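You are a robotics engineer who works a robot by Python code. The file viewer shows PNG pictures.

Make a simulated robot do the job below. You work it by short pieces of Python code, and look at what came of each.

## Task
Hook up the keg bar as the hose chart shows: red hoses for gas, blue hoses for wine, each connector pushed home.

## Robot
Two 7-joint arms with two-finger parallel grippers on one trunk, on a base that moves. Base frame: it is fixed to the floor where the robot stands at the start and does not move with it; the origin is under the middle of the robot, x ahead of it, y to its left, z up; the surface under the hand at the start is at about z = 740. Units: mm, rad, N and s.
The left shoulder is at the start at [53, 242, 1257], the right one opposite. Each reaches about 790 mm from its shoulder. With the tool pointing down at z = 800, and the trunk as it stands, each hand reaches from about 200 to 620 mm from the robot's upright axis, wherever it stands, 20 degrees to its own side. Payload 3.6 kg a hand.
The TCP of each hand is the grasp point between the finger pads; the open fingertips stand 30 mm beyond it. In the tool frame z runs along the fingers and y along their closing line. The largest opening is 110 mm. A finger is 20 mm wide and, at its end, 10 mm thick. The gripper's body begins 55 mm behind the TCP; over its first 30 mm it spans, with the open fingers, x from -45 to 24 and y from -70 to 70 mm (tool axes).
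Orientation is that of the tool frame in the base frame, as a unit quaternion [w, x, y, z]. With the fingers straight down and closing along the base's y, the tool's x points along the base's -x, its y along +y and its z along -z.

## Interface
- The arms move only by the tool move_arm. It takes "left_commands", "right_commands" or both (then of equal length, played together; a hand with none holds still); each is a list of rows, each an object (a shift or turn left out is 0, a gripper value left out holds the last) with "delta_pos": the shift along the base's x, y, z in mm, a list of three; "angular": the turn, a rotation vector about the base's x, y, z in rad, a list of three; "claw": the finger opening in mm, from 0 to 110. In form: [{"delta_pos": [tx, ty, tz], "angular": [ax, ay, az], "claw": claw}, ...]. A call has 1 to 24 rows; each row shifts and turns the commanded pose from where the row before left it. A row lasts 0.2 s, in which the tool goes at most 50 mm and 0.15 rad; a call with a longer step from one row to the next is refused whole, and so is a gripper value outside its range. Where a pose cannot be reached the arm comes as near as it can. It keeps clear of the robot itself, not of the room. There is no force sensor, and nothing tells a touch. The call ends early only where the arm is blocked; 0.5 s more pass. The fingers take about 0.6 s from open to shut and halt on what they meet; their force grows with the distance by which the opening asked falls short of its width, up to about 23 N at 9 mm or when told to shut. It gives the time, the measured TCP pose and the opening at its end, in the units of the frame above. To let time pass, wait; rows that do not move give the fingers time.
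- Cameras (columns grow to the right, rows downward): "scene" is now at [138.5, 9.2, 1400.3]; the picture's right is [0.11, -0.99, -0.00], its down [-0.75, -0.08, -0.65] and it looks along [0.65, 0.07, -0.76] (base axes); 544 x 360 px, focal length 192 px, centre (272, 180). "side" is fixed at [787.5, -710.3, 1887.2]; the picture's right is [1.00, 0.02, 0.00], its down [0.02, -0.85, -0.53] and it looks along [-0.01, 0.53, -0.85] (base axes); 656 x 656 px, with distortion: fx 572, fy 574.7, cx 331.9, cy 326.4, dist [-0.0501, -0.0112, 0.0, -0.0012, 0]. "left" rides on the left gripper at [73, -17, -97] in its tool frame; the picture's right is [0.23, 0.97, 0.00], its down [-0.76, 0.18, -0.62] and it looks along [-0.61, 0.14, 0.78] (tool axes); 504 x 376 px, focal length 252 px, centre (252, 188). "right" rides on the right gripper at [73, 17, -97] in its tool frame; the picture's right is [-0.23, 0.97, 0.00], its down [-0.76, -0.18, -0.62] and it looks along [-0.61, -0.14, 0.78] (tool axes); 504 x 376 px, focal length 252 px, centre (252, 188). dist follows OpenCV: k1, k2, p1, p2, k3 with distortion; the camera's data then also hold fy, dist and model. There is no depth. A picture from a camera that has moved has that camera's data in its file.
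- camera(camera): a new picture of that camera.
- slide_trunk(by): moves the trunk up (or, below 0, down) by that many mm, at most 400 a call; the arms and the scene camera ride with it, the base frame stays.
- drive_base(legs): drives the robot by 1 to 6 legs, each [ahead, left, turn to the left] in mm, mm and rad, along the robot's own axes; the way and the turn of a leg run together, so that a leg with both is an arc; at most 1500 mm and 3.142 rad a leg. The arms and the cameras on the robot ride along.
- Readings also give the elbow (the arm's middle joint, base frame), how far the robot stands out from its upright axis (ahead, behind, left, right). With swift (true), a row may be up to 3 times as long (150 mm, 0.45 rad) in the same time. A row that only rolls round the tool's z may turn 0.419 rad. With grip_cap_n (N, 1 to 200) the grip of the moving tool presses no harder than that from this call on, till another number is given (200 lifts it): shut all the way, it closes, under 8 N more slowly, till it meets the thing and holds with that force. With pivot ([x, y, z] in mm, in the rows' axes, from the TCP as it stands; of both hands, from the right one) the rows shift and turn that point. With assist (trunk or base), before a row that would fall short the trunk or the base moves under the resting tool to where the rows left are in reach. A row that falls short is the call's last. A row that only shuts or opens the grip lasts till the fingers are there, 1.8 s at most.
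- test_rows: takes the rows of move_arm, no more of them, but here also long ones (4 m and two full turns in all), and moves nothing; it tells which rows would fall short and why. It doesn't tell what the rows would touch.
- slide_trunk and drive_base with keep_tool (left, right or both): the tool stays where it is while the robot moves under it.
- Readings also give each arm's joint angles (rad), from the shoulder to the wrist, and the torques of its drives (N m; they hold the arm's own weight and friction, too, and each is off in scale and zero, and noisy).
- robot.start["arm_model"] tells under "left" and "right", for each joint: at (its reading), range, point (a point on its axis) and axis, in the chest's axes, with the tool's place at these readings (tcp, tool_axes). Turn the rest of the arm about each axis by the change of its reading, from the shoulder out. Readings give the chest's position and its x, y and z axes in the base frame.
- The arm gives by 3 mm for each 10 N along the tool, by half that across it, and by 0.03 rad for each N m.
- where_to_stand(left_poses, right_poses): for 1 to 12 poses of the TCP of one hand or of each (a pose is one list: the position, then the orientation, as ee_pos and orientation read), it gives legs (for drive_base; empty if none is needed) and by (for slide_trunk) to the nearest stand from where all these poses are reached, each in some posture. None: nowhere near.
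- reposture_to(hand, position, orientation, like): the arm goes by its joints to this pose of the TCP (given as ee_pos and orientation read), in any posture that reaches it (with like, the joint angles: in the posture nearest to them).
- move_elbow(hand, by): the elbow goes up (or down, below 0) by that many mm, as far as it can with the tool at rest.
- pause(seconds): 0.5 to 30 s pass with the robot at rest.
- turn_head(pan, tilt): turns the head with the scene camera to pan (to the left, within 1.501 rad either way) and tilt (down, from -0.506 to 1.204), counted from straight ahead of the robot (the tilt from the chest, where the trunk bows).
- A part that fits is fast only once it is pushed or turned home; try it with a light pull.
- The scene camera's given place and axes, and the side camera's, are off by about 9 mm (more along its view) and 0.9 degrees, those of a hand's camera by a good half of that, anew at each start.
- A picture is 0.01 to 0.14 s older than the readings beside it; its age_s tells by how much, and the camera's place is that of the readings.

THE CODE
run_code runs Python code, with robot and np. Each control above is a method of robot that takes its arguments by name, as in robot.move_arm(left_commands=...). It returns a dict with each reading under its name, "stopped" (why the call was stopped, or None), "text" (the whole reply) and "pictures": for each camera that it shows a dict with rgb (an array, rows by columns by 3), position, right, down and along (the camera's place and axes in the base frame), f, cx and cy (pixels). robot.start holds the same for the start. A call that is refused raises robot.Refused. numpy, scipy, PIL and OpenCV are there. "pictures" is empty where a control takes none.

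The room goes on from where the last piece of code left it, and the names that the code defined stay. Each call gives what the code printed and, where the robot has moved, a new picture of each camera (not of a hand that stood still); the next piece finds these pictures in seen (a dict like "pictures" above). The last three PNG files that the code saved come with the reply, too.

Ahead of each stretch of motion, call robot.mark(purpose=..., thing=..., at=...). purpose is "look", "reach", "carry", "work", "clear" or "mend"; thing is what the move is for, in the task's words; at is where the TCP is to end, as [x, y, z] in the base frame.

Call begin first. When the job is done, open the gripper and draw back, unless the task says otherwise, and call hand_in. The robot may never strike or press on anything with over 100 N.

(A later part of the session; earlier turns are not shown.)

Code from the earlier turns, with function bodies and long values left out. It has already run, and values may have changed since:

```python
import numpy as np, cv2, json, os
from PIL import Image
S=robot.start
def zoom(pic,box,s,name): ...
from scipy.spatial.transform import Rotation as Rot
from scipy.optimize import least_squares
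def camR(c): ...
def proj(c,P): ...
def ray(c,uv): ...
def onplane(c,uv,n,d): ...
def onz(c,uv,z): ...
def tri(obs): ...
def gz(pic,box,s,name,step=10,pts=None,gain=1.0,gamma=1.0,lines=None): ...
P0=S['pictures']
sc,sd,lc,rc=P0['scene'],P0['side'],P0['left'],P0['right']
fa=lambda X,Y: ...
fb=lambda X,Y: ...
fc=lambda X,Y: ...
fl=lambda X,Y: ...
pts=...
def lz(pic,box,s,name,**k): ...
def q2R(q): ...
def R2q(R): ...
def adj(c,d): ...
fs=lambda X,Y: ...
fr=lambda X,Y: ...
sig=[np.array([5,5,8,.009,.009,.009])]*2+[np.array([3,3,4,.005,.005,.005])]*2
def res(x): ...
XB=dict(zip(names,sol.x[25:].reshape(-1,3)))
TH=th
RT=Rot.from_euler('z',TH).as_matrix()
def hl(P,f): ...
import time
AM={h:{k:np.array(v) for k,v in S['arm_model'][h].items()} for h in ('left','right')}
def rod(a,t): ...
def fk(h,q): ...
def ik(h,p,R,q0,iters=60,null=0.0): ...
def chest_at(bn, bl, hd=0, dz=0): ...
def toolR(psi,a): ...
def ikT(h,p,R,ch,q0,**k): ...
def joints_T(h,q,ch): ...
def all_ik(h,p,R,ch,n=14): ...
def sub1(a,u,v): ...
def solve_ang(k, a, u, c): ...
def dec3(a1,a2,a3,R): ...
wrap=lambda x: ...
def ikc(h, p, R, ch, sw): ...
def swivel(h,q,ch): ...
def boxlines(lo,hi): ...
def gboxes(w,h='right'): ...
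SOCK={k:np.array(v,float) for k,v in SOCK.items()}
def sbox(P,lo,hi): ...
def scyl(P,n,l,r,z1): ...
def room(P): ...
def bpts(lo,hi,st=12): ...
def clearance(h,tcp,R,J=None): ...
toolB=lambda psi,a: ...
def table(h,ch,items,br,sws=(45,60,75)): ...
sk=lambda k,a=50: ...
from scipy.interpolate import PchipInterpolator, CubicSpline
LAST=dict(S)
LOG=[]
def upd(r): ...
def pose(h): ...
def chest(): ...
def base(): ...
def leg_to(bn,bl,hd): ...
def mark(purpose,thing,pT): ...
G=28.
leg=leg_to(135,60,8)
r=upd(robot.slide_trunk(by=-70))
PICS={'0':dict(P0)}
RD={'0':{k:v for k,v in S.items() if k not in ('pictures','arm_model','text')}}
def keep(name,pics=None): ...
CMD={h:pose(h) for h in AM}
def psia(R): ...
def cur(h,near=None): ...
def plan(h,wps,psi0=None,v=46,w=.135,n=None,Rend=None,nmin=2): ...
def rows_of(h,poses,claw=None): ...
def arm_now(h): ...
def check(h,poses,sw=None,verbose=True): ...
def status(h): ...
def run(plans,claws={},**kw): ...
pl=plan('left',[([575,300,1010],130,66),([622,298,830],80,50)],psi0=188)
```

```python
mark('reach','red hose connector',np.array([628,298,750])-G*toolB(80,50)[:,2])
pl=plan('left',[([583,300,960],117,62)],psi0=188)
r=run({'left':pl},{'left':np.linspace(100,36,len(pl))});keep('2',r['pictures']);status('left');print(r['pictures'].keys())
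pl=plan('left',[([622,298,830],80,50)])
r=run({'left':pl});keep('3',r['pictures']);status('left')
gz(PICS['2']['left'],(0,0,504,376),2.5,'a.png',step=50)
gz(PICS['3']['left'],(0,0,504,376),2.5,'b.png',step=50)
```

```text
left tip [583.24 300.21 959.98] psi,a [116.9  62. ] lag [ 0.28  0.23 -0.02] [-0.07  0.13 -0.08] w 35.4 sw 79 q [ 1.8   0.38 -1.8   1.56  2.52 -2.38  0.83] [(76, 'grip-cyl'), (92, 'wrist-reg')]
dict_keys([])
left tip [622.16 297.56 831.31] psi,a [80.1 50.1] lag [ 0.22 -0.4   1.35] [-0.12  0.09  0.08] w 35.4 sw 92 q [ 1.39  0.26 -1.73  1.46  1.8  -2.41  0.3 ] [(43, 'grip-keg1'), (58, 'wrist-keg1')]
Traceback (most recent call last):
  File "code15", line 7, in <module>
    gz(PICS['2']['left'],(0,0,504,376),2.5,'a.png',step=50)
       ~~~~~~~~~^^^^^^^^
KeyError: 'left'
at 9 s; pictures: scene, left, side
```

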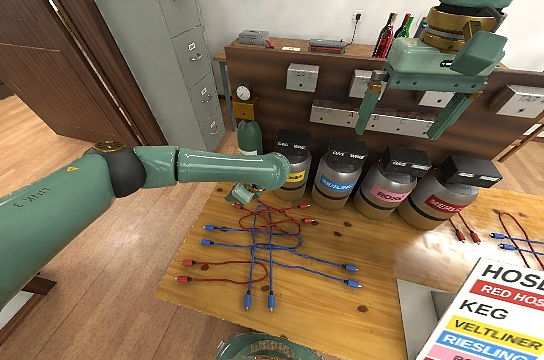

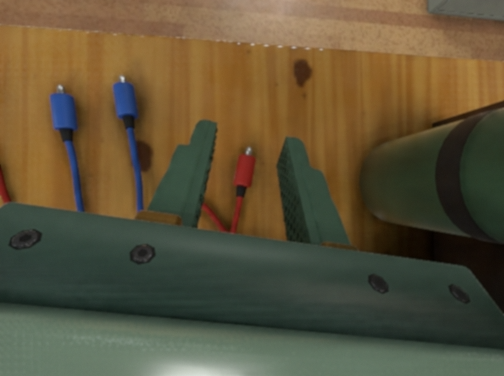

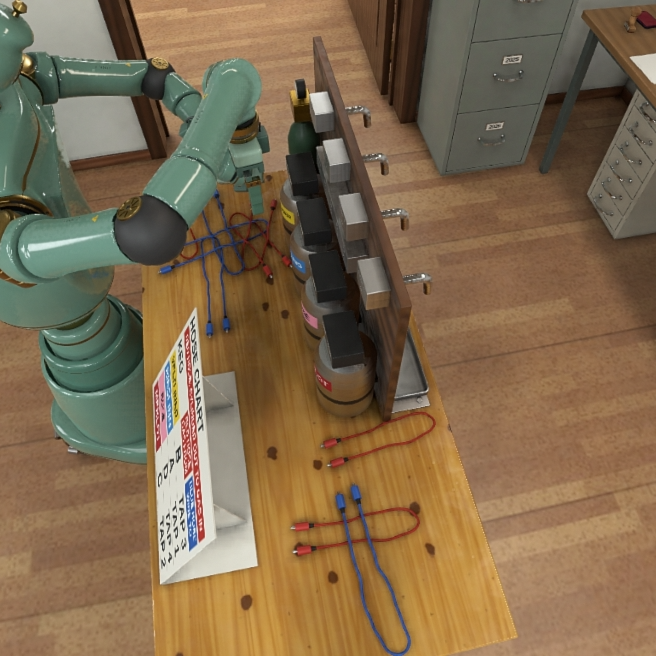

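```python
def cam(name): return robot.camera(camera=name)['pictures'][name]
def snap(tag,*names): keep(tag,{n:cam(n) for n in names}); return PICS[tag]
keep('3')
c=PICS['3']['left'];print({k:v for k,v in c.items() if k!='rgb'})
for t in ('0','1','3'):
  for h in AM:
    if h in PICS[t]:
        c=PICS[t][h];R=q2R(RD[t][h+'_orientation']);print(t,h,R.T@(c['position']-RD[t][h+'_ee_pos']),np.round(Rot.from_matrix(R.T@camR(c)).as_rotvec()*1000,1))
c=PICS['3']['left']
gz(c,(170,105,350,250),7,'a.png',gamma=.75)
gz(c,(40,40,330,190),4.5,'b.png',gamma=.8)
gz(PICS['1']['left'],(40,0,340,240),4.3,'c.png',gamma=.75)
```

```text
{'position': array([530.2, 395.7, 972.8]), 'right': array([0.97, 0.21, 0.14]), 'down': array([ 0.22, -0.98, -0.01]), 'along': array([ 0.14,  0.04, -0.99]), 'f': 252.4, 'cx': 252.0, 'cy': 188.0, 'age_s': 0.037}
0 left [ 71.2  -16.91 -96.23] [-565.1 -451.4 1286.2]
0 right [ 74.94  17.45 -97.6 ] [-478.4 -602.1 1720.8]
1 left [ 72.37 -18.54 -97.34] [-565.7 -451.  1288.4]
1 right [ 74.65  15.8  -97.45] [-478.8 -604.6 1725.2]
3 left [ 71.49 -16.93 -96.61] [-566.3 -450.8 1287.7]
3 right [ 74.8   17.95 -98.7 ] [-480.8 -603.4 1724.9]
at 9 s; pictures: a.png, b.png, c.png
```

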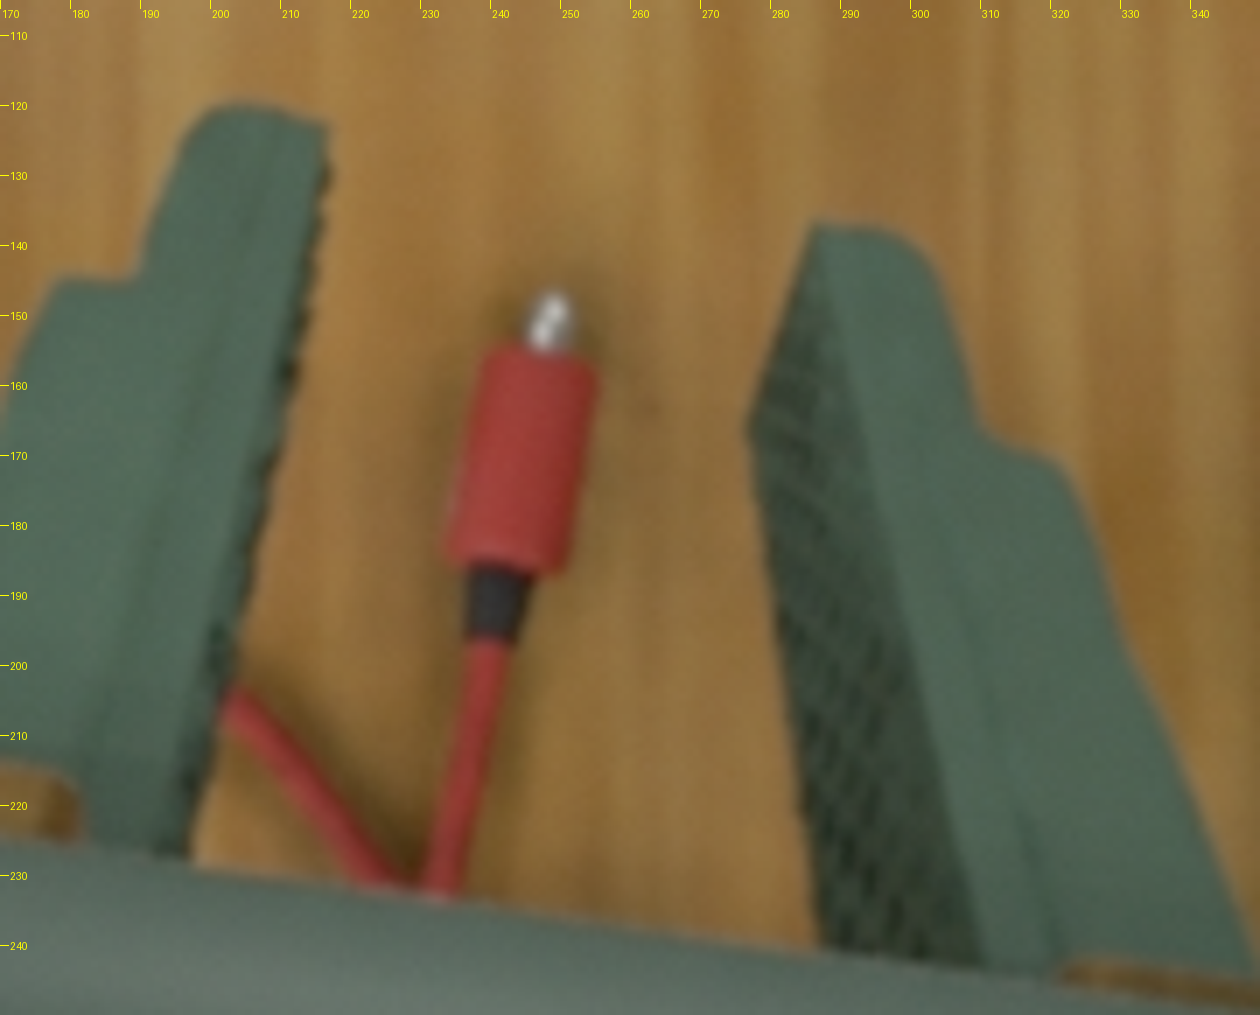

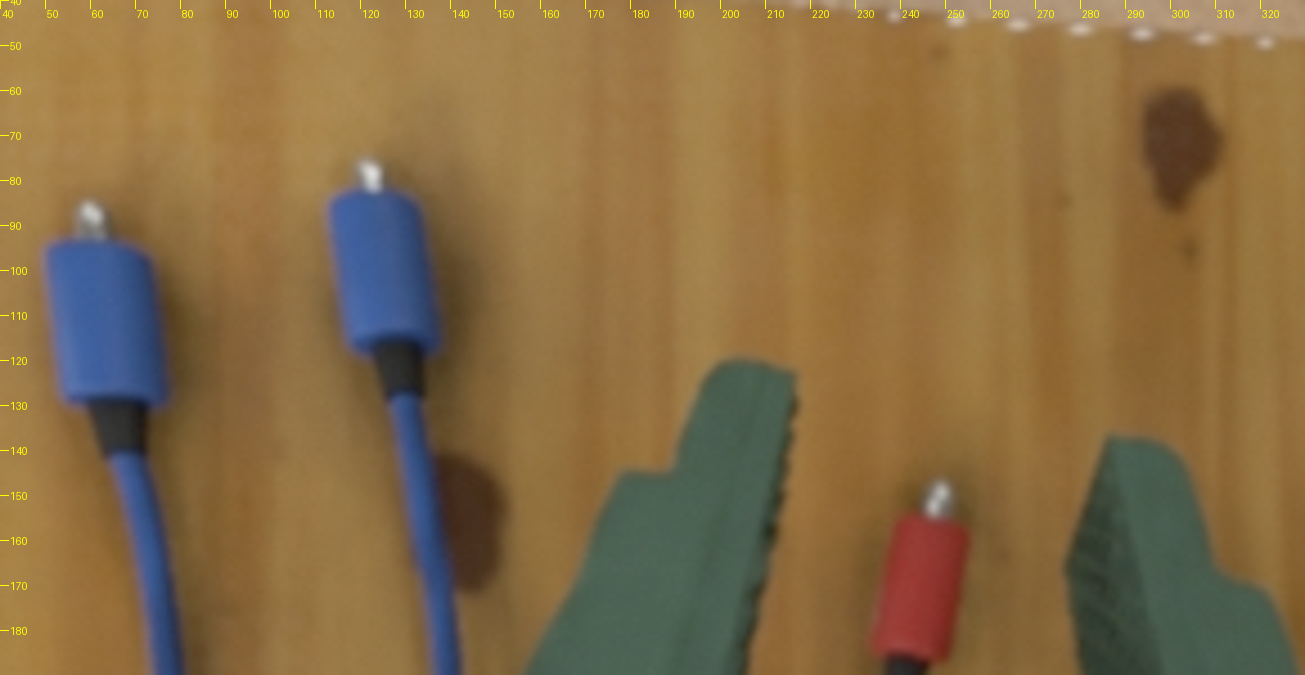

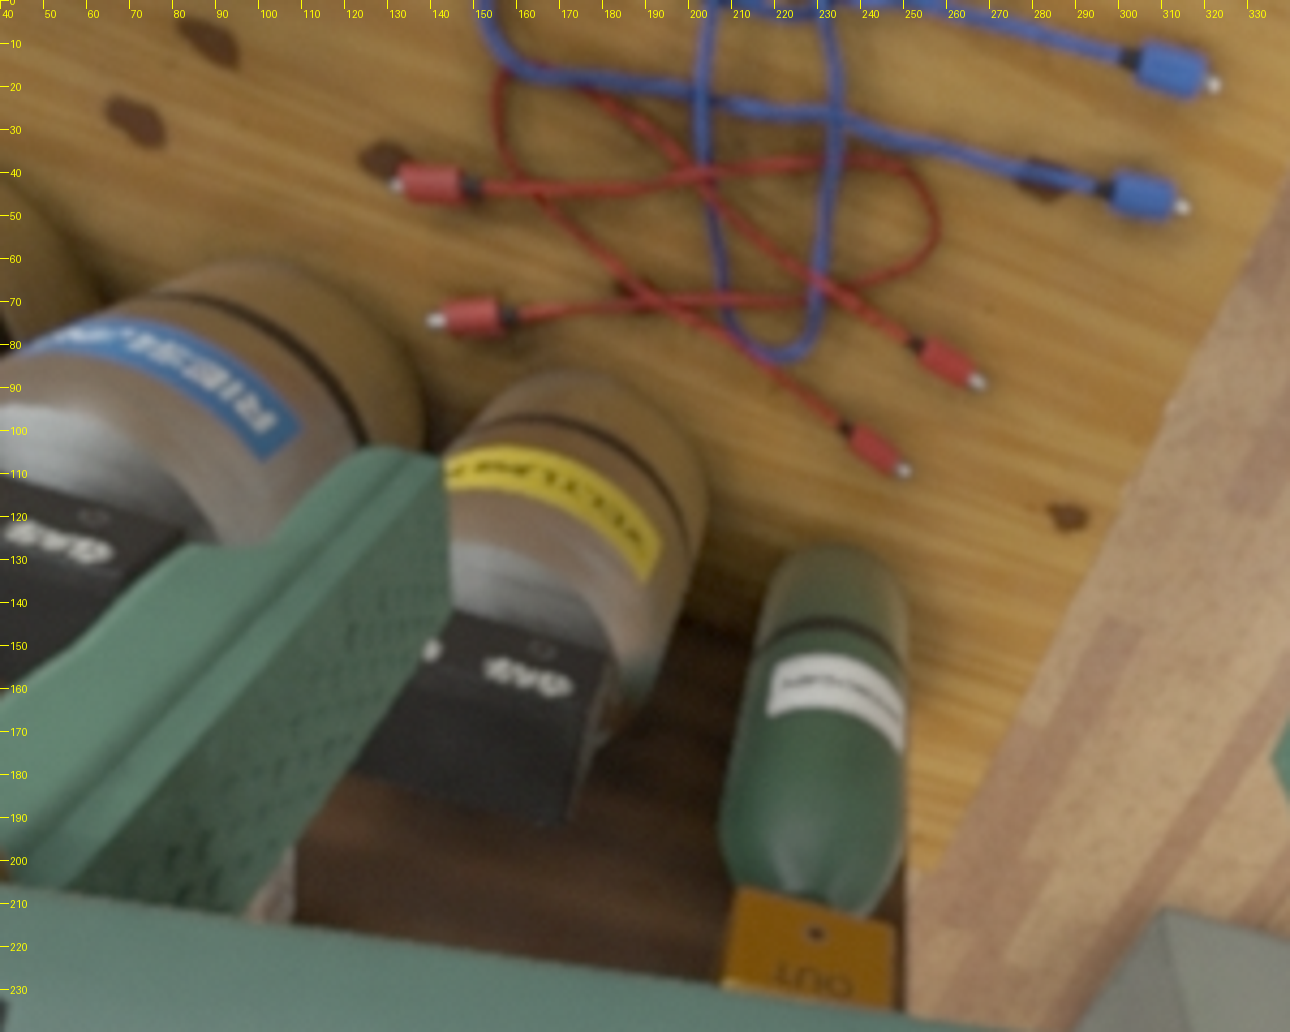

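```python
def tile(ims,name,cols=None):
    cols=cols or len(ims);w=max(i.width for i in ims);hh=max(i.height for i in ims)
    T=Image.new('RGB',(w*cols,hh*int(np.ceil(len(ims)/cols))))
    for k,i in enumerate(ims): T.paste(i,(w*(k%cols),hh*(k//cols)))
    T.save(name)
tile([gz(PICS['1']['left'],(115,95,165,155),7,None,gamma=.8),gz(PICS['1']['left'],(325,135,375,195),7,None,gamma=.8),gz(PICS['0']['right'],(130,145,180,205),7,None,gamma=.8),gz(PICS['1']['right'],(350,100,400,160),7,None,gamma=.8)],'a.png')
```

```text
at 9 s; pictures: a.png
```

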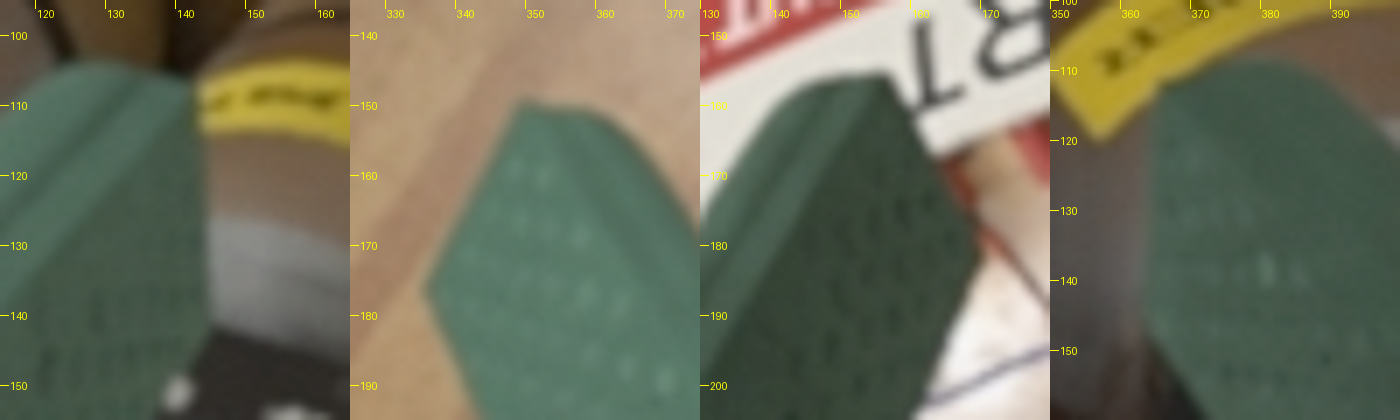

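```python
from scipy.sparse import lil_matrix
# given mounts
def mean_mount(h):
    ts=[];Rs=[]
    for t in PICS:
        if h in PICS[t]:
            c=PICS[t][h];R=q2R(RD[t][h+'_orientation']);ts.append(R.T@(c['position']-RD[t][h+'_ee_pos']));Rs.append(R.T@camR(c))
    return np.mean(ts,0),Rot.from_matrix(Rs).mean().as_matrix()
MNT={h:mean_mount(h) for h in AM}
rev={id(sc):('0','scene'),id(sd):('0','side'),id(lc):('0','left'),id(rc):('0','right')}
OBS=[(k,*rev[id(c)],tuple(uv)) for k,o in pts.items() for c,uv in o if not(k.startswith('chart') or k.startswith('tab '))]
def addobs(t,cn,box,s,d):
    for k,(X,Y) in d.items(): OBS.append((k,t,cn,(box[0]+X/s,box[1]+Y/s)))
addobs('0','scene',(120,30),5,{'T1':(409,289),'T3':(877,272),'T4':(1100,264),'IN':(536,402),'A':(635,397),'B':(720,393),'C':(804,389),'D':(887,386),'OUT':(219,442)})
addobs('0','right',(120,130),4,{'G4':(758,341),'W4':(665,369),'W3':(974,275)})
addobs('3','left',(0,0),1,{'R2b':(244.7,170.9),'B1a':(125.6,100.4),'B1b':(63.8,111.8),'knot6':(302,71.8)})
addobs('1','left',(40,0),4.3,{'R2b':(950,363),'R2a':(875,450),'R3b':(432,184),'R3a':(473,317),'B1a':(1144,196),'B1b':(1172,70),'knot6':(1067,517),'knot4':(136,122),'knot5':(209,42),'OUT':(816,933),'G1':(542,650),'G2':(92,517)})
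addobs('1','right',(10,130),3.6,{'IN':(1306,330),'A':(1086,343),'B':(902,353),'C':(722,364),'D':(547,374),'G2':(1081,62),'W2':(945,72),'G3':(662,93),'G4':(264,125),'W4':(145,133),'k2 tfl':(1169,105),'k2 tfr':(881,126),'k4 tfr':(41,183),'k4 tfl':(291,164),'k3 tfl':(731,131)})
addobs('1','right',(295,0),7,{'R3b':(129,287),'R3a':(203,505),'R2a':(1032,408),'R2b':(1200,145)})
addobs('1','scene',(230,55),4.5,{'T1':(318,139),'T3':(937,210),'T4':(1302,253),'IN':(410,289),'A':(532,306),'B':(641,321),'C':(753,338),'D':(871,353),'OUT':(63,268),'G1':(236,427),'W1':(313,440),'G2':(478,470),'W2':(560,483),'G3':(742,515),'W3':(833,528),'G4':(1031,565),'W4':(1130,581),'R2a':(80,630),'R2b':(34,681),'R3a':(332,681),'k4 tfr':(1221,552),'k3 tfr':(909,504),'tap4 tfl':(1275,172)})
FING=[('left',+1,-55,(143.3,107)),('left',-1,-55,(145,141.5)),('left',1,55,(349.5,148.8)),('left',-1,55,(335.3,176.3)),('left',1,-17.7,(217,122.5)),('left',1,17.7,(286,136.5)),('left',-1,17.7,(276.3,166.3)),
('right',1,-55,(156.8,155.3)),('right',-1,-55,(170.5,181.5)),('right',1,55,(365,111.7)),('right',-1,55,(362.8,144.5))]
STN=lambda t:0 if t=='0' else 1
def toolcam(h):
    t,R=MNT[h];return dict(position=t,right=R[:,0],down=R[:,1],along=R[:,2],f=252.4,cx=252.,cy=188.)
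def bundle(verbose=True):
    cn=['scene','side','left','right'];views=sorted({(t,c) for _,t,c,_ in OBS});nm=sorted({o[0] for o in OBS})
    X=np.array([RT@SOCK[k] if k in SOCK else (XB[k] if k in XB else tri([(PICS[t][c],uv) for kk,t,c,uv in OBS if kk==k])[0]) for k in nm])
    byv={v:([nm.index(k) for k,t,c,_ in OBS if (t,c)==v],np.array([uv for k,t,c,uv in OBS if (t,c)==v])) for v in views}
    I=lambda ks:[nm.index(k) for k in ks if k in nm]
    kegs=I([a+b for a in 'GW' for b in '1234']);man=I(['IN','A','B','C','D']);taps=I(['T1','T2','T3','T4'])
    ktop=I([k for k in nm if k[0]=='k' and k[1] in '1234']);ttop=I(['tap1 tfl','tap1 tfr','tap3 tfl','tap3 tfr','tap4 tfl','tap4 tfr']);mtop=I(['man tfl','man tfr'])
    plugs=I([k for k in nm if k[0] in 'RB' and len(k)==3]);kn=I([k for k in nm if k.startswith('knot')]);nv=len(views)
    def unpack(x): return x[:24].reshape(4,6),x[24:31],x[31:31+6*nv].reshape(nv,6),x[31+6*nv:].reshape(-1,3)
    def f(x):
        D,g,V,X=unpack(x);zt,th,hw,ox,oy,oh,dw=g
        r=[(D/np.array(sig)).ravel(),[(zt-740)/5,(hw-9.5)/1,ox/2,oy/2,oh/.003,dw/.7],(V/[.3,.3,.3,.0007,.0007,.0007]).ravel()]
        for j,v in enumerate(views):
            c=adj(PICS[v[0]][v[1]],D[cn.index(v[1])]+V[j]);ii,uv=byv[v];P=X[ii]
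            if STN(v[0]) and v[1]!='side': P=(P-[120,88,0])@rod(np.array([0,0,1.]),oh).T+[120+ox,88+oy,0]
            r.append(((proj(c,P)-uv)/.35).ravel())
        for h,sx,y,uv in FING: r.append((proj(adj(toolcam(h),D[cn.index(h)]),[sx*hw,y+np.sign(y)*dw,30])[0]-uv)/.6)
        r+=[(X[plugs,2]-zt-7.4)/.4,(X[kn,2]-zt)/.3];n=X[:,0]*np.cos(th)+X[:,1]*np.sin(th)
        for grp in (kegs,man,taps,ktop,ttop,mtop): r.append((X[grp,2]-X[grp,2].mean())/.15)
        for grp in (kegs+ktop,man+mtop+taps+ttop): r.append((n[grp]-n[grp].mean())/.3)
        return np.concatenate(r)
    s=least_squares(f,np.r_[np.zeros(24),742,TH,9.5,0,0,0,0,np.zeros(6*nv),X.ravel()],loss='soft_l1',x_scale='jac',max_nfev=25)
    D,g,V,X=unpack(s.x);C=np.linalg.inv(s.jac.T@s.jac);sd_=np.sqrt(np.diag(C))
    if verbose: print(D*[1,1,1,57.3,57.3,57.3]);print(sd_[:24].reshape(4,6)*[1,1,1,57.3,57.3,57.3]);print('g',g*[1,57.3,1,1,1,57.3,1],sd_[24:31]*[1,57.3,1,1,1,57.3,1],'rms',np.sqrt(np.mean(s.fun**2)))
    X1=(X-[120,88,0])@rod(np.array([0,0,1.]),g[5]).T+[120+g[3],88+g[4],0]
    return dict(zip(cn,D)),g,dict(zip(nm,X1@RT))
t0=time.time();DC,gg,XT=bundle();print(time.time()-t0)
for k in XT:
    if k in SOCK or k[0] in 'RB' or 'reg' in k or 'k2' in k or 'tap1' in k or 'man' in k: print(k,XT[k],end='; ')
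for h in AM: c=adj(toolcam(h),DC[h]);print('\n',h,c['position'],camR(c).T)
```

```text
[[ 3.51  2.41 14.12 -0.17 -0.   -0.53]
 [ 2.02 -3.1  11.36  0.26 -0.13  0.52]
 [ 3.7   2.29  4.48 -0.16 -0.44  0.74]
 [-2.22  1.33  9.01  0.15 -0.26 -0.42]]
[[1.23 1.66 1.12 0.15 0.11 0.1 ]
 [2.53 1.81 2.86 0.08 0.11 0.14]
 [0.3  0.29 0.88 0.09 0.09 0.1 ]
 [0.35 0.36 0.84 0.11 0.11 0.09]]
g [742.65  12.1    9.65  -0.15   0.54  -0.09   1.11] [1.36 0.13 0.15 0.76 1.   0.08 0.28] rms 0.8311291456292356
16.982849597930908
A [ 779.12    0.93 1035.45]; B [ 778.99  -59.08 1035.45]; B1a [531.35 348.19 749.98]; B1b [484.61 337.37 749.84]; B2a [371.02 163.81 750.04]; B2b [384.68 104.82 750.05]; B3a [517.52 -87.81 750.09]; B3b [477.26 -94.25 750.07]; B4a [ 728.23 -537.2   750.13]; B4b [ 694.76 -547.77  750.18]; C [ 778.94 -119.18 1035.45]; D [ 778.87 -179.26 1035.47]; G1 [719.72 159.83 958.67]; G2 [719.36   9.32 958.66]; G3 [ 719.04 -139.98  958.63]; G4 [ 718.94 -290.09  958.66]; IN [ 779.18   70.65 1035.43]; OUT [ 754.99  280.92 1031.16]; R1a [417.24 361.   749.98]; R1b [375.53 350.47 750.07]; R2a [682.85 271.8  750.11]; R2b [629.34 290.71 750.1 ]; R3a [687.03  67.85 750.2 ]; R3b [635.36  45.84 750.46]; R4a [ 699.96 -425.91  750.17]; R4b [ 705.76 -468.61  750.05]; T1 [ 779.31  136.35 1115.49]; T3 [ 778.86 -164.09 1115.51]; T4 [ 778.6  -314.35 1115.5 ]; W1 [719.6  111.39 958.66]; W2 [719.27 -38.05 958.64]; W3 [ 719.2  -188.22  958.68]; W4 [ 718.77 -337.29  958.64]; k2 tfl [719.65  32.97 986.72]; k2 tfr [719.43 -60.82 986.74]; man bfr [ 778.6  -207.94 1025.4 ]; man tfl [ 779.26  100.03 1067.97]; man tfr [ 778.79 -208.04 1067.97]; reg tfl [ 755.41  308.34 1062.99]; tap1 tbr [ 815.52  101.09 1148.26]; tap1 tfl [ 779.46  168.48 1148.88]; tap1 tfr [ 779.19   98.66 1148.89]; 
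 left [ 68.06 -12.82 -94.65] [[ 0.21  0.98 -0.  ]
 [-0.76  0.17 -0.62]
 [-0.61  0.13  0.78]]

 right [ 68.82  13.39 -91.71] [[-0.22  0.97  0.01]
 [-0.76 -0.17 -0.62]
 [-0.6  -0.15  0.78]]
at 9 s; pictures: none, as the robot has not moved
```

```python
from scipy.ndimage import map_coordinates, gaussian_filter
for k in SOCK:
    if k in XT: SOCK[k]=XT[k].copy()
SOCK['T2']=(SOCK['T1']+SOCK['T3'])/2; ZT=gg[0]; KL=[(SOCK['G%d'%i][1]+SOCK['W%d'%i][1])/2 for i in (1,2,3,4)]
PD=dict(r=7.4,L=26.,Lp=9.,rp=2.5)
def camT(c,name):
    c=adj(c,DC[name]);c=dict(c)
    for k in ('position','right','down','along'): c[k]=RT.T@c[k]
    return c
def camTool(c,h): c2=adj(toolcam(h),DC[h]);c2['rgb']=c['rgb'];return c2
def tool_from_cam(c,h):
    t,Rm=MNT[h];R=RT.T@camR(c)@Rm.T;return RT.T@c['position']-R@t,R
def chroma(rgb,col):
    a=rgb.astype(float)+4
    return (a[...,0]-a[...,1])/(a[...,0]+a[...,1]) if col=='R' else (a[...,2]-a[...,0])/(a[...,2]+a[...,0])
def axis_of(yaw,pit): return np.array([np.cos(pit)*np.cos(yaw),np.cos(pit)*np.sin(yaw),np.sin(pit)])
def plug_pts(C,x,sel=None):
    P=x[:3];d=axis_of(x[3],x[4]);r,L=x[5:7];v=C-P;vp=v-d*(d@v);D=np.linalg.norm(vp);e1=vp/D;e2=np.cross(d,e1);f0=np.arccos(r/D)
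    pts=[];nr=[];tag=[]
    for s in (1,-1):
        n=np.cos(f0)*e1+s*np.sin(f0)*e2
        for t in np.linspace(-.42,.42,13): pts.append(P+d*L*t+r*n);nr.append(n);tag.append(0)
    vis=sel or [(s*d)@(C-P-s*d*L/2)>0 for s in (1,-1)]
    for s,cv in zip((1,-1),vis):
        for ph in np.arcsin(np.linspace(-.8,.8,11)):
            n=(-1 if cv else 1)*np.cos(ph)*e1+np.sin(ph)*e2;pts.append(P+s*d*L/2+r*n);nr.append(s*d)
            tag.append(-1 if cv and abs(np.sin(ph))<(.55 if s>0 else .75) else 1)
    return np.array(pts),np.array(nr),np.array(tag),vis
def occluded(C,P,boxes):
    out=np.zeros(len(P),bool)
    for lo,hi in boxes:
        d=P-C;t1=(np.array(lo)-C)/d;t2=(np.array(hi)-C)/d
        a=np.minimum(t1,t2).max(1);b=np.maximum(t1,t2).min(1);out|=(a<b)&(a<1)
    return out
def fit_plug(c,col,x0,sg,occ=None,search=(5,3,2)):
    M=chroma(c['rgb'],col);x=np.array(x0,float);x0=x.copy();sg=np.array(sg,float);thr=.3 if col=='R' else .15
    for rad in search:
        P,Nn,tag,vis=plug_pts(c['position'],x);uv=proj(c,P);nn=proj(c,P+.1*Nn)-uv
        for sl in (slice(0,13),slice(13,26),slice(26,37),slice(37,48)):
            t=np.gradient(uv[sl],axis=0);m=np.c_[t[:,1],-t[:,0]];nn[sl]=m*np.sign((m*nn[sl]).sum(1))[:,None]
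        nn/=np.linalg.norm(nn,axis=1)[:,None];ok=tag>=0
        if occ is not None: ok&=~occ(P)
        ss=np.arange(-rad-2.5,rad+2.51,.25);tg=uv.copy()
        for i in np.where(ok)[0]:
            q=uv[i]+ss[:,None]*nn[i];pr=map_coordinates(M,[q[:,1]-.5,q[:,0]-.5],order=1,mode='nearest')
            g=gaussian_filter(pr,2);sc_=g[:-8]-g[8:];j=4+6+np.argmax(sc_[6:-6]*(g[:-8][6:-6]>thr))
            hi,lo=pr[j-10:j-6].mean(),pr[j+7:j+11].mean()
            if hi<thr or hi-lo<.1: ok[i]=False;continue
            tg[i]=uv[i]+nn[i]*(ss[j-7]-.125+.25*np.clip((pr[j-7:j+8]-lo)/(hi-lo),0,1).sum())
        f=lambda y:np.r_[((proj(c,plug_pts(c['position'],y,vis)[0])-tg)*nn).sum(1)[ok]/.25,(y-x0)/sg]
        s=least_squares(f,x,loss='soft_l1',x_scale=np.minimum(sg,[1,1,1,.05,.05,1,1]));x=s.x
    return dict(x=x,sd=np.sqrt(np.diag(np.linalg.inv(s.jac.T@s.jac))),n=[int(ok[a:b].sum()) for a,b in((0,13),(13,26),(26,37),(37,48))],rms=np.sqrt(np.mean(s.fun[:-7]**2))*.25,edge=tg[ok])
def plug_lines(c,x):
    P,_,_,_=plug_pts(c['position'],x);uv=proj(c,P);d=axis_of(x[3],x[4]);e=np.cross(d,c['position']-x[:3]);e*=PD['rp']/np.linalg.norm(e);a=x[:3]+d*x[6]/2;b=a+d*PD['Lp']
    return [uv[:13],uv[13:26],uv[26:37],uv[37:],proj(c,[a+e,b+e,b-e,a-e])]
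def find_plug(c,col,guess,psi,rad=25,free=False,zs=.01):
    M=chroma(c['rgb'],col);mask=(M>(.33 if col=='R' else .2)).astype(np.uint8);P=np.array([*guess[:2],ZT+PD['r']]);uv=proj(c,P)[0];sc_=c['f']/((P-c['position'])@c['along'])
    k=max(3,int(round(8.5*sc_))|1);op=cv2.morphologyEx(mask,cv2.MORPH_OPEN,cv2.getStructuringElement(cv2.MORPH_ELLIPSE,(k,k)))
    n,lab,st,ce=cv2.connectedComponentsWithStats(op)
    if n<2: print('no blob');return None
    i=1+np.argmin(np.linalg.norm(ce[1:]+.5-uv,axis=1));P=onz(c,ce[i]+.5,P[2])
    if np.linalg.norm(P[:2]-guess[:2])>rad: print('blob far',P);return None
    best=None
    for dp in (0,-15,15):
        o=fit_plug(c,col,[*P,np.radians(psi+dp),0,PD['r'],PD['L']],[5,5,zs,.5,.001,.5 if free else .1,2 if free else .4],search=(4,3,2,2))
        sc2=sum(o['n'])/(o['rms']+.15)
        if best is None or sc2>best[0]: best=(sc2,o)
    return best[1]
def pshow(o): x=o['x'];return 'P %s psi %.1f pit %.1f r %.2f L %.2f n %s rms %.2f'%(x[:3],np.degrees(x[3]),np.degrees(x[4]),x[5],x[6],o['n'],o['rms'])
def pcrop(c,o,half=36,s=6,**k):
    uv=proj(c,o['x'][:3])[0];return gz(c,(uv[0]-half,uv[1]-half,uv[0]+half,uv[1]+half),s,None,lines=plug_lines(c,o['x']),gamma=.8,**k)
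c=camT(PICS['3']['left'],'left');ims=[]
for k,psi in (('R2b',80),('B1a',101),('B1b',93)):
    o=find_plug(c,k[0],XT[k],psi,free=True);print(k,pshow(o),proj(c,o['x'][:3]));ims.append(pcrop(c,o))
tile(ims,'a.png')
print(tool_from_cam(PICS['3']['left'],'left')[0]-CMD['left'][0])
```

```text
R2b P [629.38 290.07 750.05] psi 79.2 pit -0.0 r 7.50 L 26.46 n [13, 13, 11, 2] rms 0.24 [[244.73 171.31]]
B1a P [531.53 347.05 750.05] psi 97.7 pit -0.0 r 8.01 L 25.18 n [13, 13, 11, 2] rms 0.27 [[125.69 101.79]]
B1b P [485.12 336.27 750.05] psi 96.1 pit -0.0 r 7.93 L 25.47 n [13, 13, 11, 2] rms 0.23 [[ 64.04 113.02]]
[ 0.78 -0.6   1.14]
at 9 s; pictures: a.png
```

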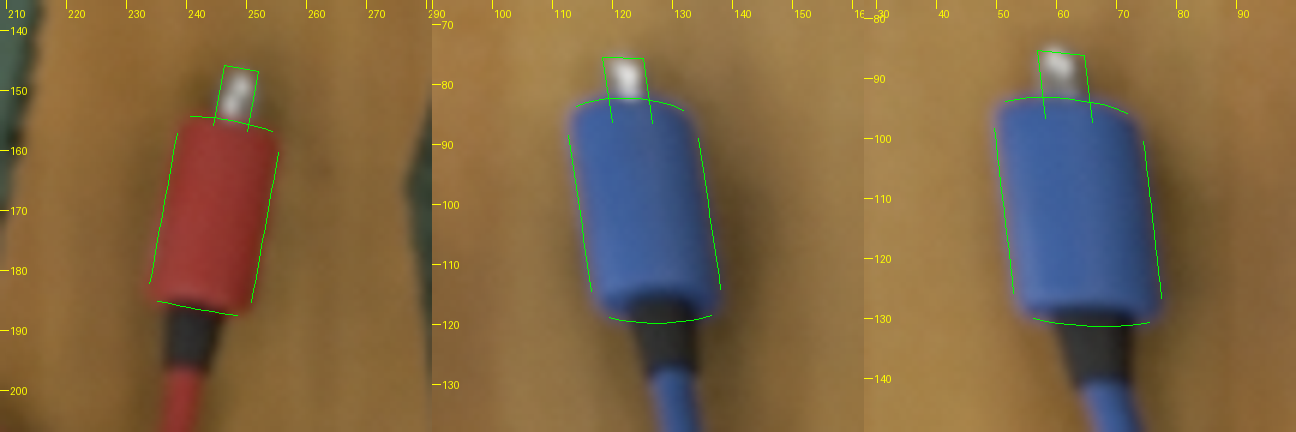

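```python
PD.update(r=7.5,L=26.)
pl=plan('left',[([629.2,290.2,772],79.5,50)]);check('left',pl)
r=run({'left':pl});status('left');p=snap('4','left','right','scene')
print(tool_from_cam(p['left'],'left')[0]-CMD['left'][0])
c=camT(p['left'],'left');ims=[]
for k,psi in (('R2b',80),('B1a',101)):
    o=find_plug(c,k[0],XT[k],psi,free=True);print(k,pshow(o),proj(c,o['x'][:3]));ims.append(pcrop(c,o))
ims.append(gz(p['right'],(430,0,502,72),6,None,gamma=.7))
tile(ims,'a.png')
```

```text
left 3 rows; clear ((35, 'grip-keg1'), 2) margin 0.50 noik 0 q_end [ 1.3   0.17 -1.77  1.27  1.58 -2.2   0.13] | every row is in reach
left tip [628.16 289.92 771.98] psi,a [79.5 49.9] lag [-1.1  -0.3  -0.05] [ 0.07 -0.16 -0.01] w 35.4 sw 95 q [ 1.26  0.18 -1.71  1.27  1.55 -2.25  0.13] [(36, 'grip-keg1'), (47, 'fore-keg1')]
[ 1.05 -0.16  0.63]
R2b P [629.59 290.87 750.15] psi 78.5 pit -0.0 r 7.52 L 25.97 n [13, 13, 11, 2] rms 0.24 [[242.7  151.72]]
B1a P [532.38 347.84 750.15] psi 97.0 pit -0.0 r 7.95 L 24.34 n [13, 13, 11, 2] rms 0.35 [[75.66 54.71]]
at 10 s; pictures: scene, left, side, a.png
```

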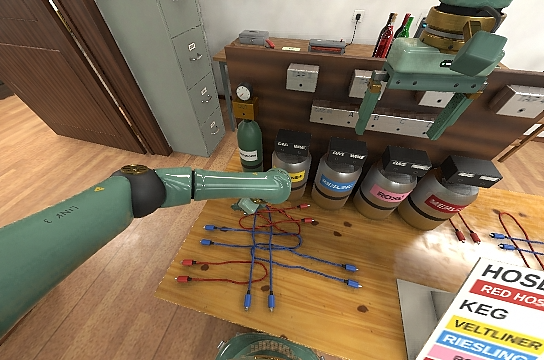

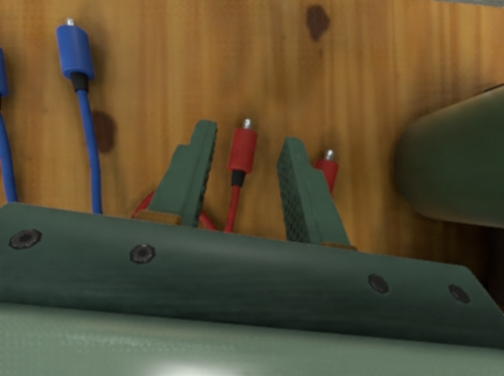

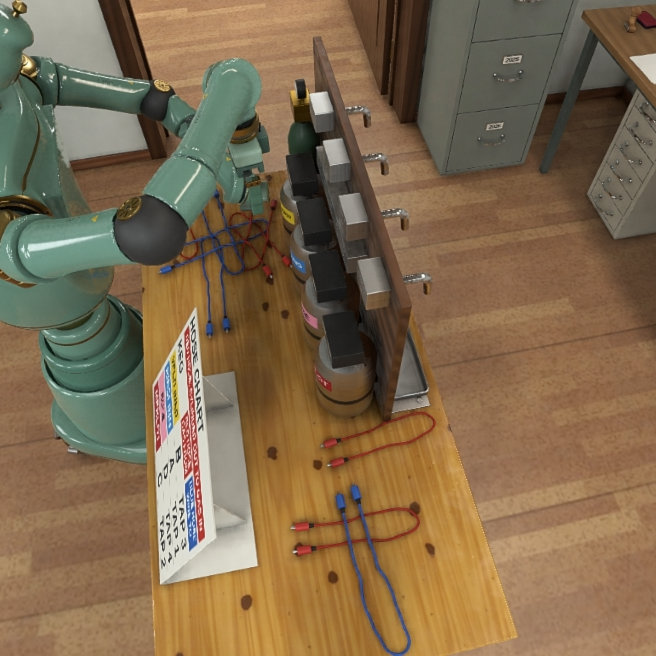

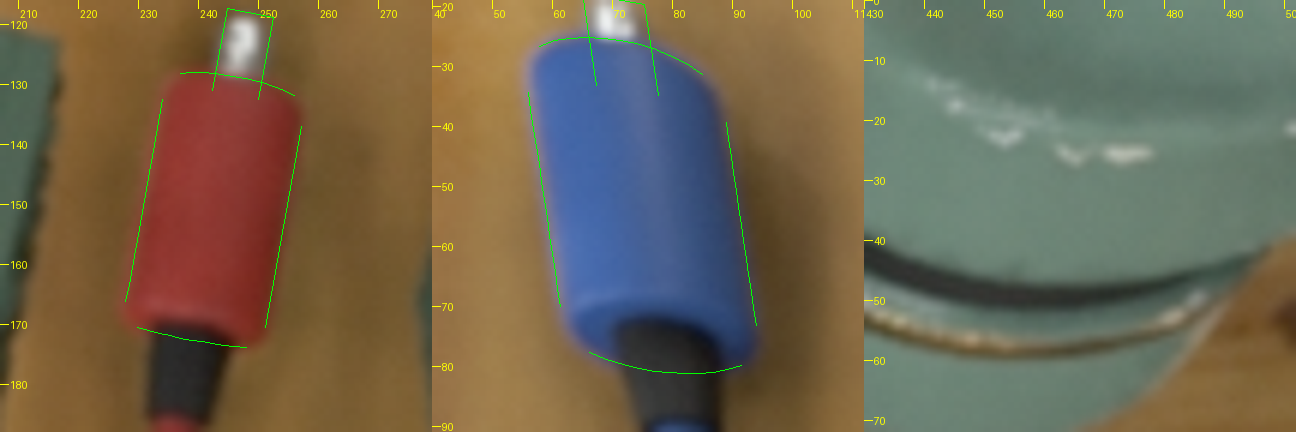

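```python
def table_z(c1,c2,verbose=True):
    def prep(c):
        a=c['rgb'].astype(float);g=np.log(a.mean(2)+5);m=(a[...,0]>a[...,1]*1.12)&(a[...,1]>a[...,2]*1.15)&(chroma(c['rgb'],'R')<.29)
        m=cv2.erode(m.astype(np.uint8),np.ones((13,13)));m[203:]=0;return g,m
    g1,m1=prep(c1);g2,m2=prep(c2);k=(c1['position'][2]-ZT)/(c2['position'][2]-ZT)
    h1=gaussian_filter(g1,1)-gaussian_filter(g1,3);h2=gaussian_filter(g2,k)-gaussian_filter(g2,3*k)
    v,u=np.nonzero(m2[::2,::2]);u=u*2;v=v*2;rays=np.c_[(u+.5-252)/252.4,(v+.5-188)/252.4,np.ones(len(u))]@camR(c2).T
    def warp(x):
        P=c2['position']+rays*((x[0]-c2['position'][2])/rays[:,2])[:,None];P=(P-c2['position'])@rod(np.array([0,0,1.]),x[3]/1000).T+c2['position']+[x[1],x[2],0];return P,proj(c1,P)
    P,q=warp([ZT,0,0,0]);ok=(map_coordinates(m1,[q[:,1],q[:,0]],order=0)>0)&(P[:,1]<398)
    def f(x):
        q=warp(x)[1][ok];return (map_coordinates(h1,[q[:,1]-.5,q[:,0]-.5],order=1)-h2[v[ok],u[ok]])/.01
    s=least_squares(f,[ZT,0,0,0],loss='soft_l1',diff_step=None,x_scale=1,jac='3-point');return s.x,np.sqrt(np.diag(np.linalg.inv(s.jac.T@s.jac))),ok.sum()
print(table_z(camT(PICS['3']['left'],'left'),camT(PICS['4']['left'],'left')))
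p,R=tool_from_cam(PICS['4']['left'],'left');print(p+G*R[:,2],psia(R))
```

```text
(array([737.77,  -0.1 ,  -1.05,   1.42]), array([0.08, 0.02, 0.03, 0.2 ]), np.int64(14390))
[630.38 290.01 772.63] (np.float64(79.3119955167943), np.float64(50.00519023656875))
at 10 s; pictures: none, as the robot has not moved
```

```python
pl=plan('left',[([628.6,290.8,749.3],79,50)],v=12)
r=run({'left':pl});status('left');p=snap('5','left')
print(tool_from_cam(p['left'],'left')[0]-CMD['left'][0],LAST['left_joint torques'],RD['4']['left_joint torques'])
c=camT(p['left'],'left')
o=find_plug(c,'R',XT['R2b'],79,free=True);print(pshow(o))
for a in '34': print(table_z(camT(PICS[a]['left'],'left'),c))
tile([pcrop(c,o,half=60,s=6)],'a.png')
```

```text
left tip [627.81 292.09 748.41] psi,a [79.3 49.8] lag [-0.71  1.19 -0.95] [ 0.2  -0.03  0.29] w 35.4 sw 96 q [ 1.22  0.16 -1.72  1.21  1.47 -2.17  0.07] [(27, 'grip-table'), (49, 'fore-keg1')]
[-0.43  0.4   0.94] [16.87, -2.59, 3.52, 1.72, -0.42, -0.34, 0.1] [17.64, -1.85, 3.83, 1.68, -0.33, -0.39, 0.06]
P [629.26 290.61 750.15] psi 78.5 pit -0.0 r 7.54 L 26.22 n [13, 13, 11, 2] rms 0.31
(array([742.18,   0.08,  -0.27,  -2.16]), array([0.05, 0.02, 0.03, 0.23]), np.int64(14183))
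(array([748.8 ,   0.53,   0.47,  -1.82]), array([0.11, 0.01, 0.02, 0.17]), np.int64(17432))
at 11 s; pictures: scene, left, side, a.png
```

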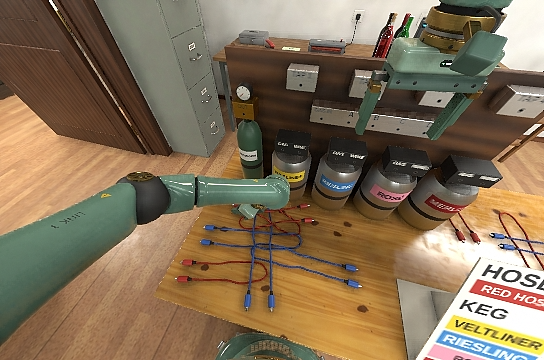

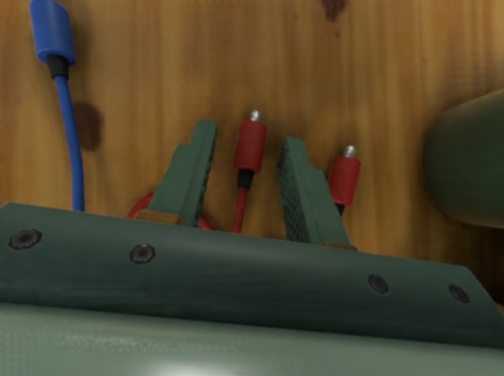

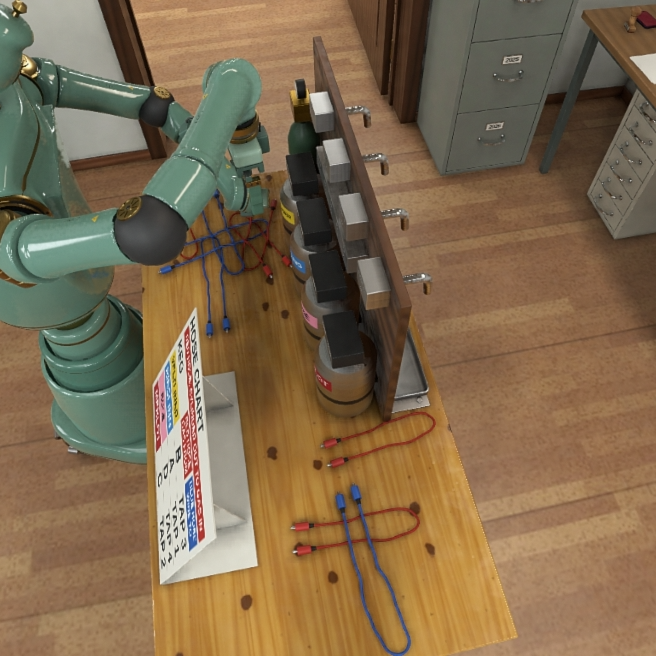

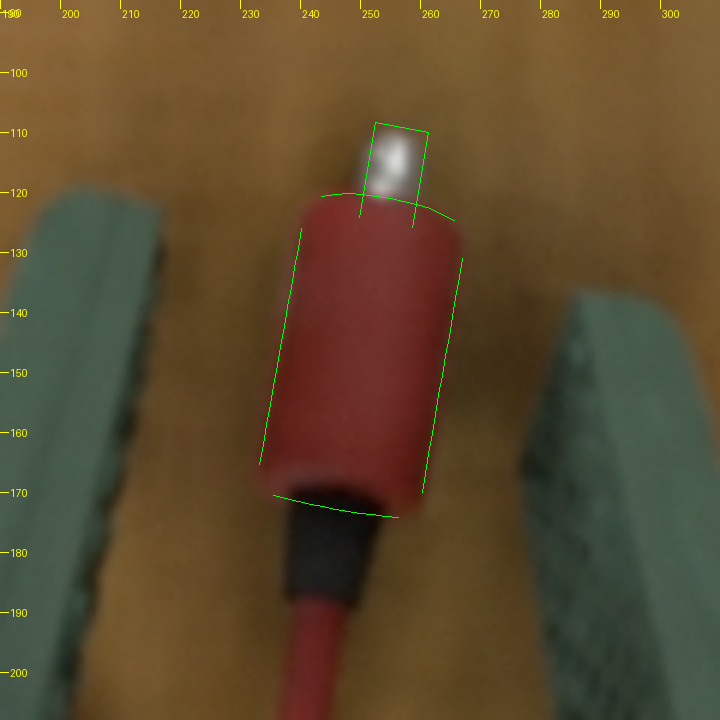

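```python
def grip(h,w,**kw): return upd(robot.move_arm(**{h+'_commands':[{'claw':float(w)}]},**kw))
def finger_boxes(w,m=.5): return [((-10-m,w/2-m,-45),(10+m,w/2+12,30+m)),((-10-m,-w/2-12,-45),(10+m,-w/2+m,30+m))]
def held(c,h,col,a,zs=.7,free=False,x0=None,ps=.02):
    """fit the held connector in the grasp frame: x along the nominal pin axis, origin at the fingertip point"""
    Rg=toolB(0,a);ct=camTool(c,h);cg=dict(ct);cg['position']=Rg@(ct['position']-[0,0,G])
    for k in('right','down','along'): cg[k]=Rg@ct[k]
    occ=lambda P:occluded(ct['position'],P@Rg+[0,0,G],finger_boxes(15.))
    o=fit_plug(cg,col,x0 if x0 is not None else [0,0,0,0,0,PD['r'],PD['L']],[4,1,zs,.1,ps,.5 if free else .05,2 if free else .1],occ=occ,search=(6,3,2,2));return o,cg
r=grip('left',0);status('left');p=snap('6','left')
o,cg=held(p['left'],'left','R',50,zs=.01,free=True);print(pshow(o),o['sd'])
tile([pcrop(cg,o,half=50,s=7),gz(p['left'],(200,95,300,195),7,None,gamma=.65)],'a.png')
```

```text
left tip [628.31 292.05 748.79] psi,a [79.  49.9] lag [-0.3   1.21 -0.55] [ 0.13  0.02 -0.04] w 14.7 sw 96 q [ 1.22  0.16 -1.72  1.21  1.47 -2.17  0.07] [(27, 'grip-table'), (48, 'fore-keg1')]
P [-0.62 -0.5   0.  ] psi 1.3 pit 0.0 r 7.36 L 26.50 n [7, 5, 11, 1] rms 0.45 [0.09 0.06 0.01 0.01 0.02 0.08 0.22]
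at 12 s; pictures: scene, left, side, a.png
```

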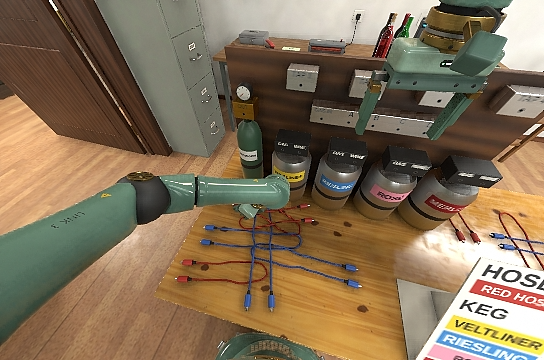

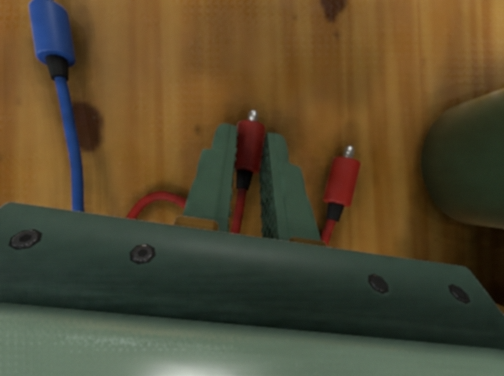

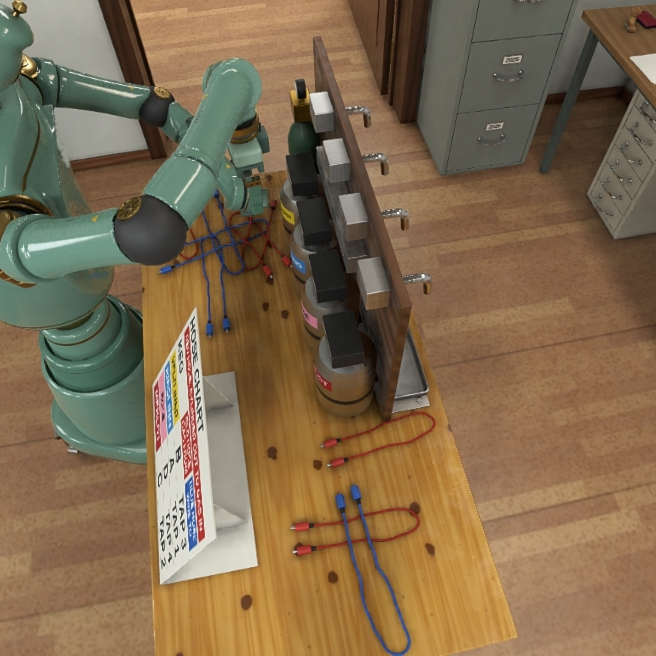

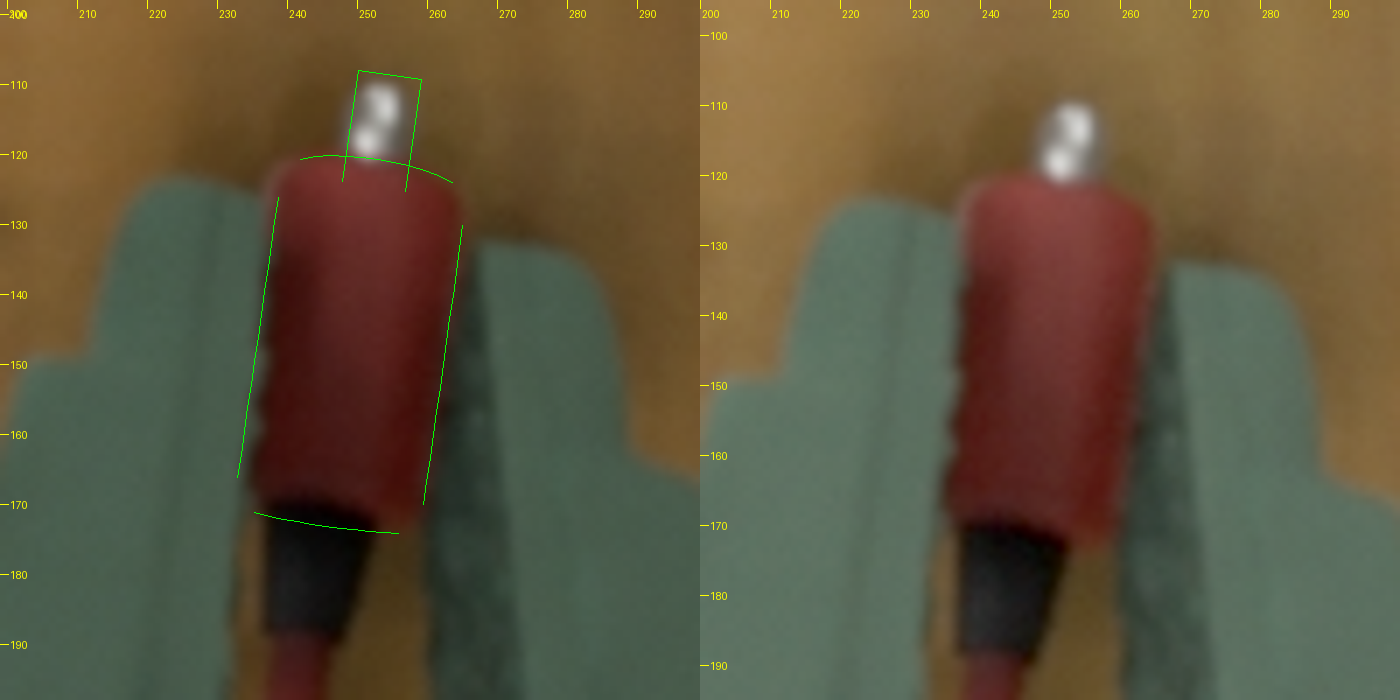

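```python
HELD0=o
mark('carry','red hose connector to cylinder OUT',SOCK['OUT']-[13,0,0]-G*toolB(0,50)[:,2])
pl=plan('left',[([628,300,785],80,50),([590,450,830],88,50),([455,590,950],95,50)],v=40);check('left',pl)
r=run({'left':pl});status('left');p=snap('7','left','right','scene')
gz(p['scene'],(150,150,370,320),5,'a.png',step=20)
gz(p['right'],(290,0,504,110),5,'b.png',step=20,gamma=.7)
```

```text
left 13 rows; clear ((37, 'grip-keg1'), 0) margin 0.07 noik 0 q_end [ 0.97  1.29 -0.96  2.17  2.03 -2.79  0.3 ] | every row is in reach
left tip [454.72 590.52 949.94] psi,a [95. 50.] lag [-0.34  0.53 -0.05] [-0.03 -0.16 -0.01] w 14.7 sw 85 q [ 1.59  1.34 -1.67  2.17  1.88 -2.46  0.14] [(259, 'grip-table'), (274, 'fore-reg')]
at 15 s; pictures: scene, left, side, a.png, b.png
```

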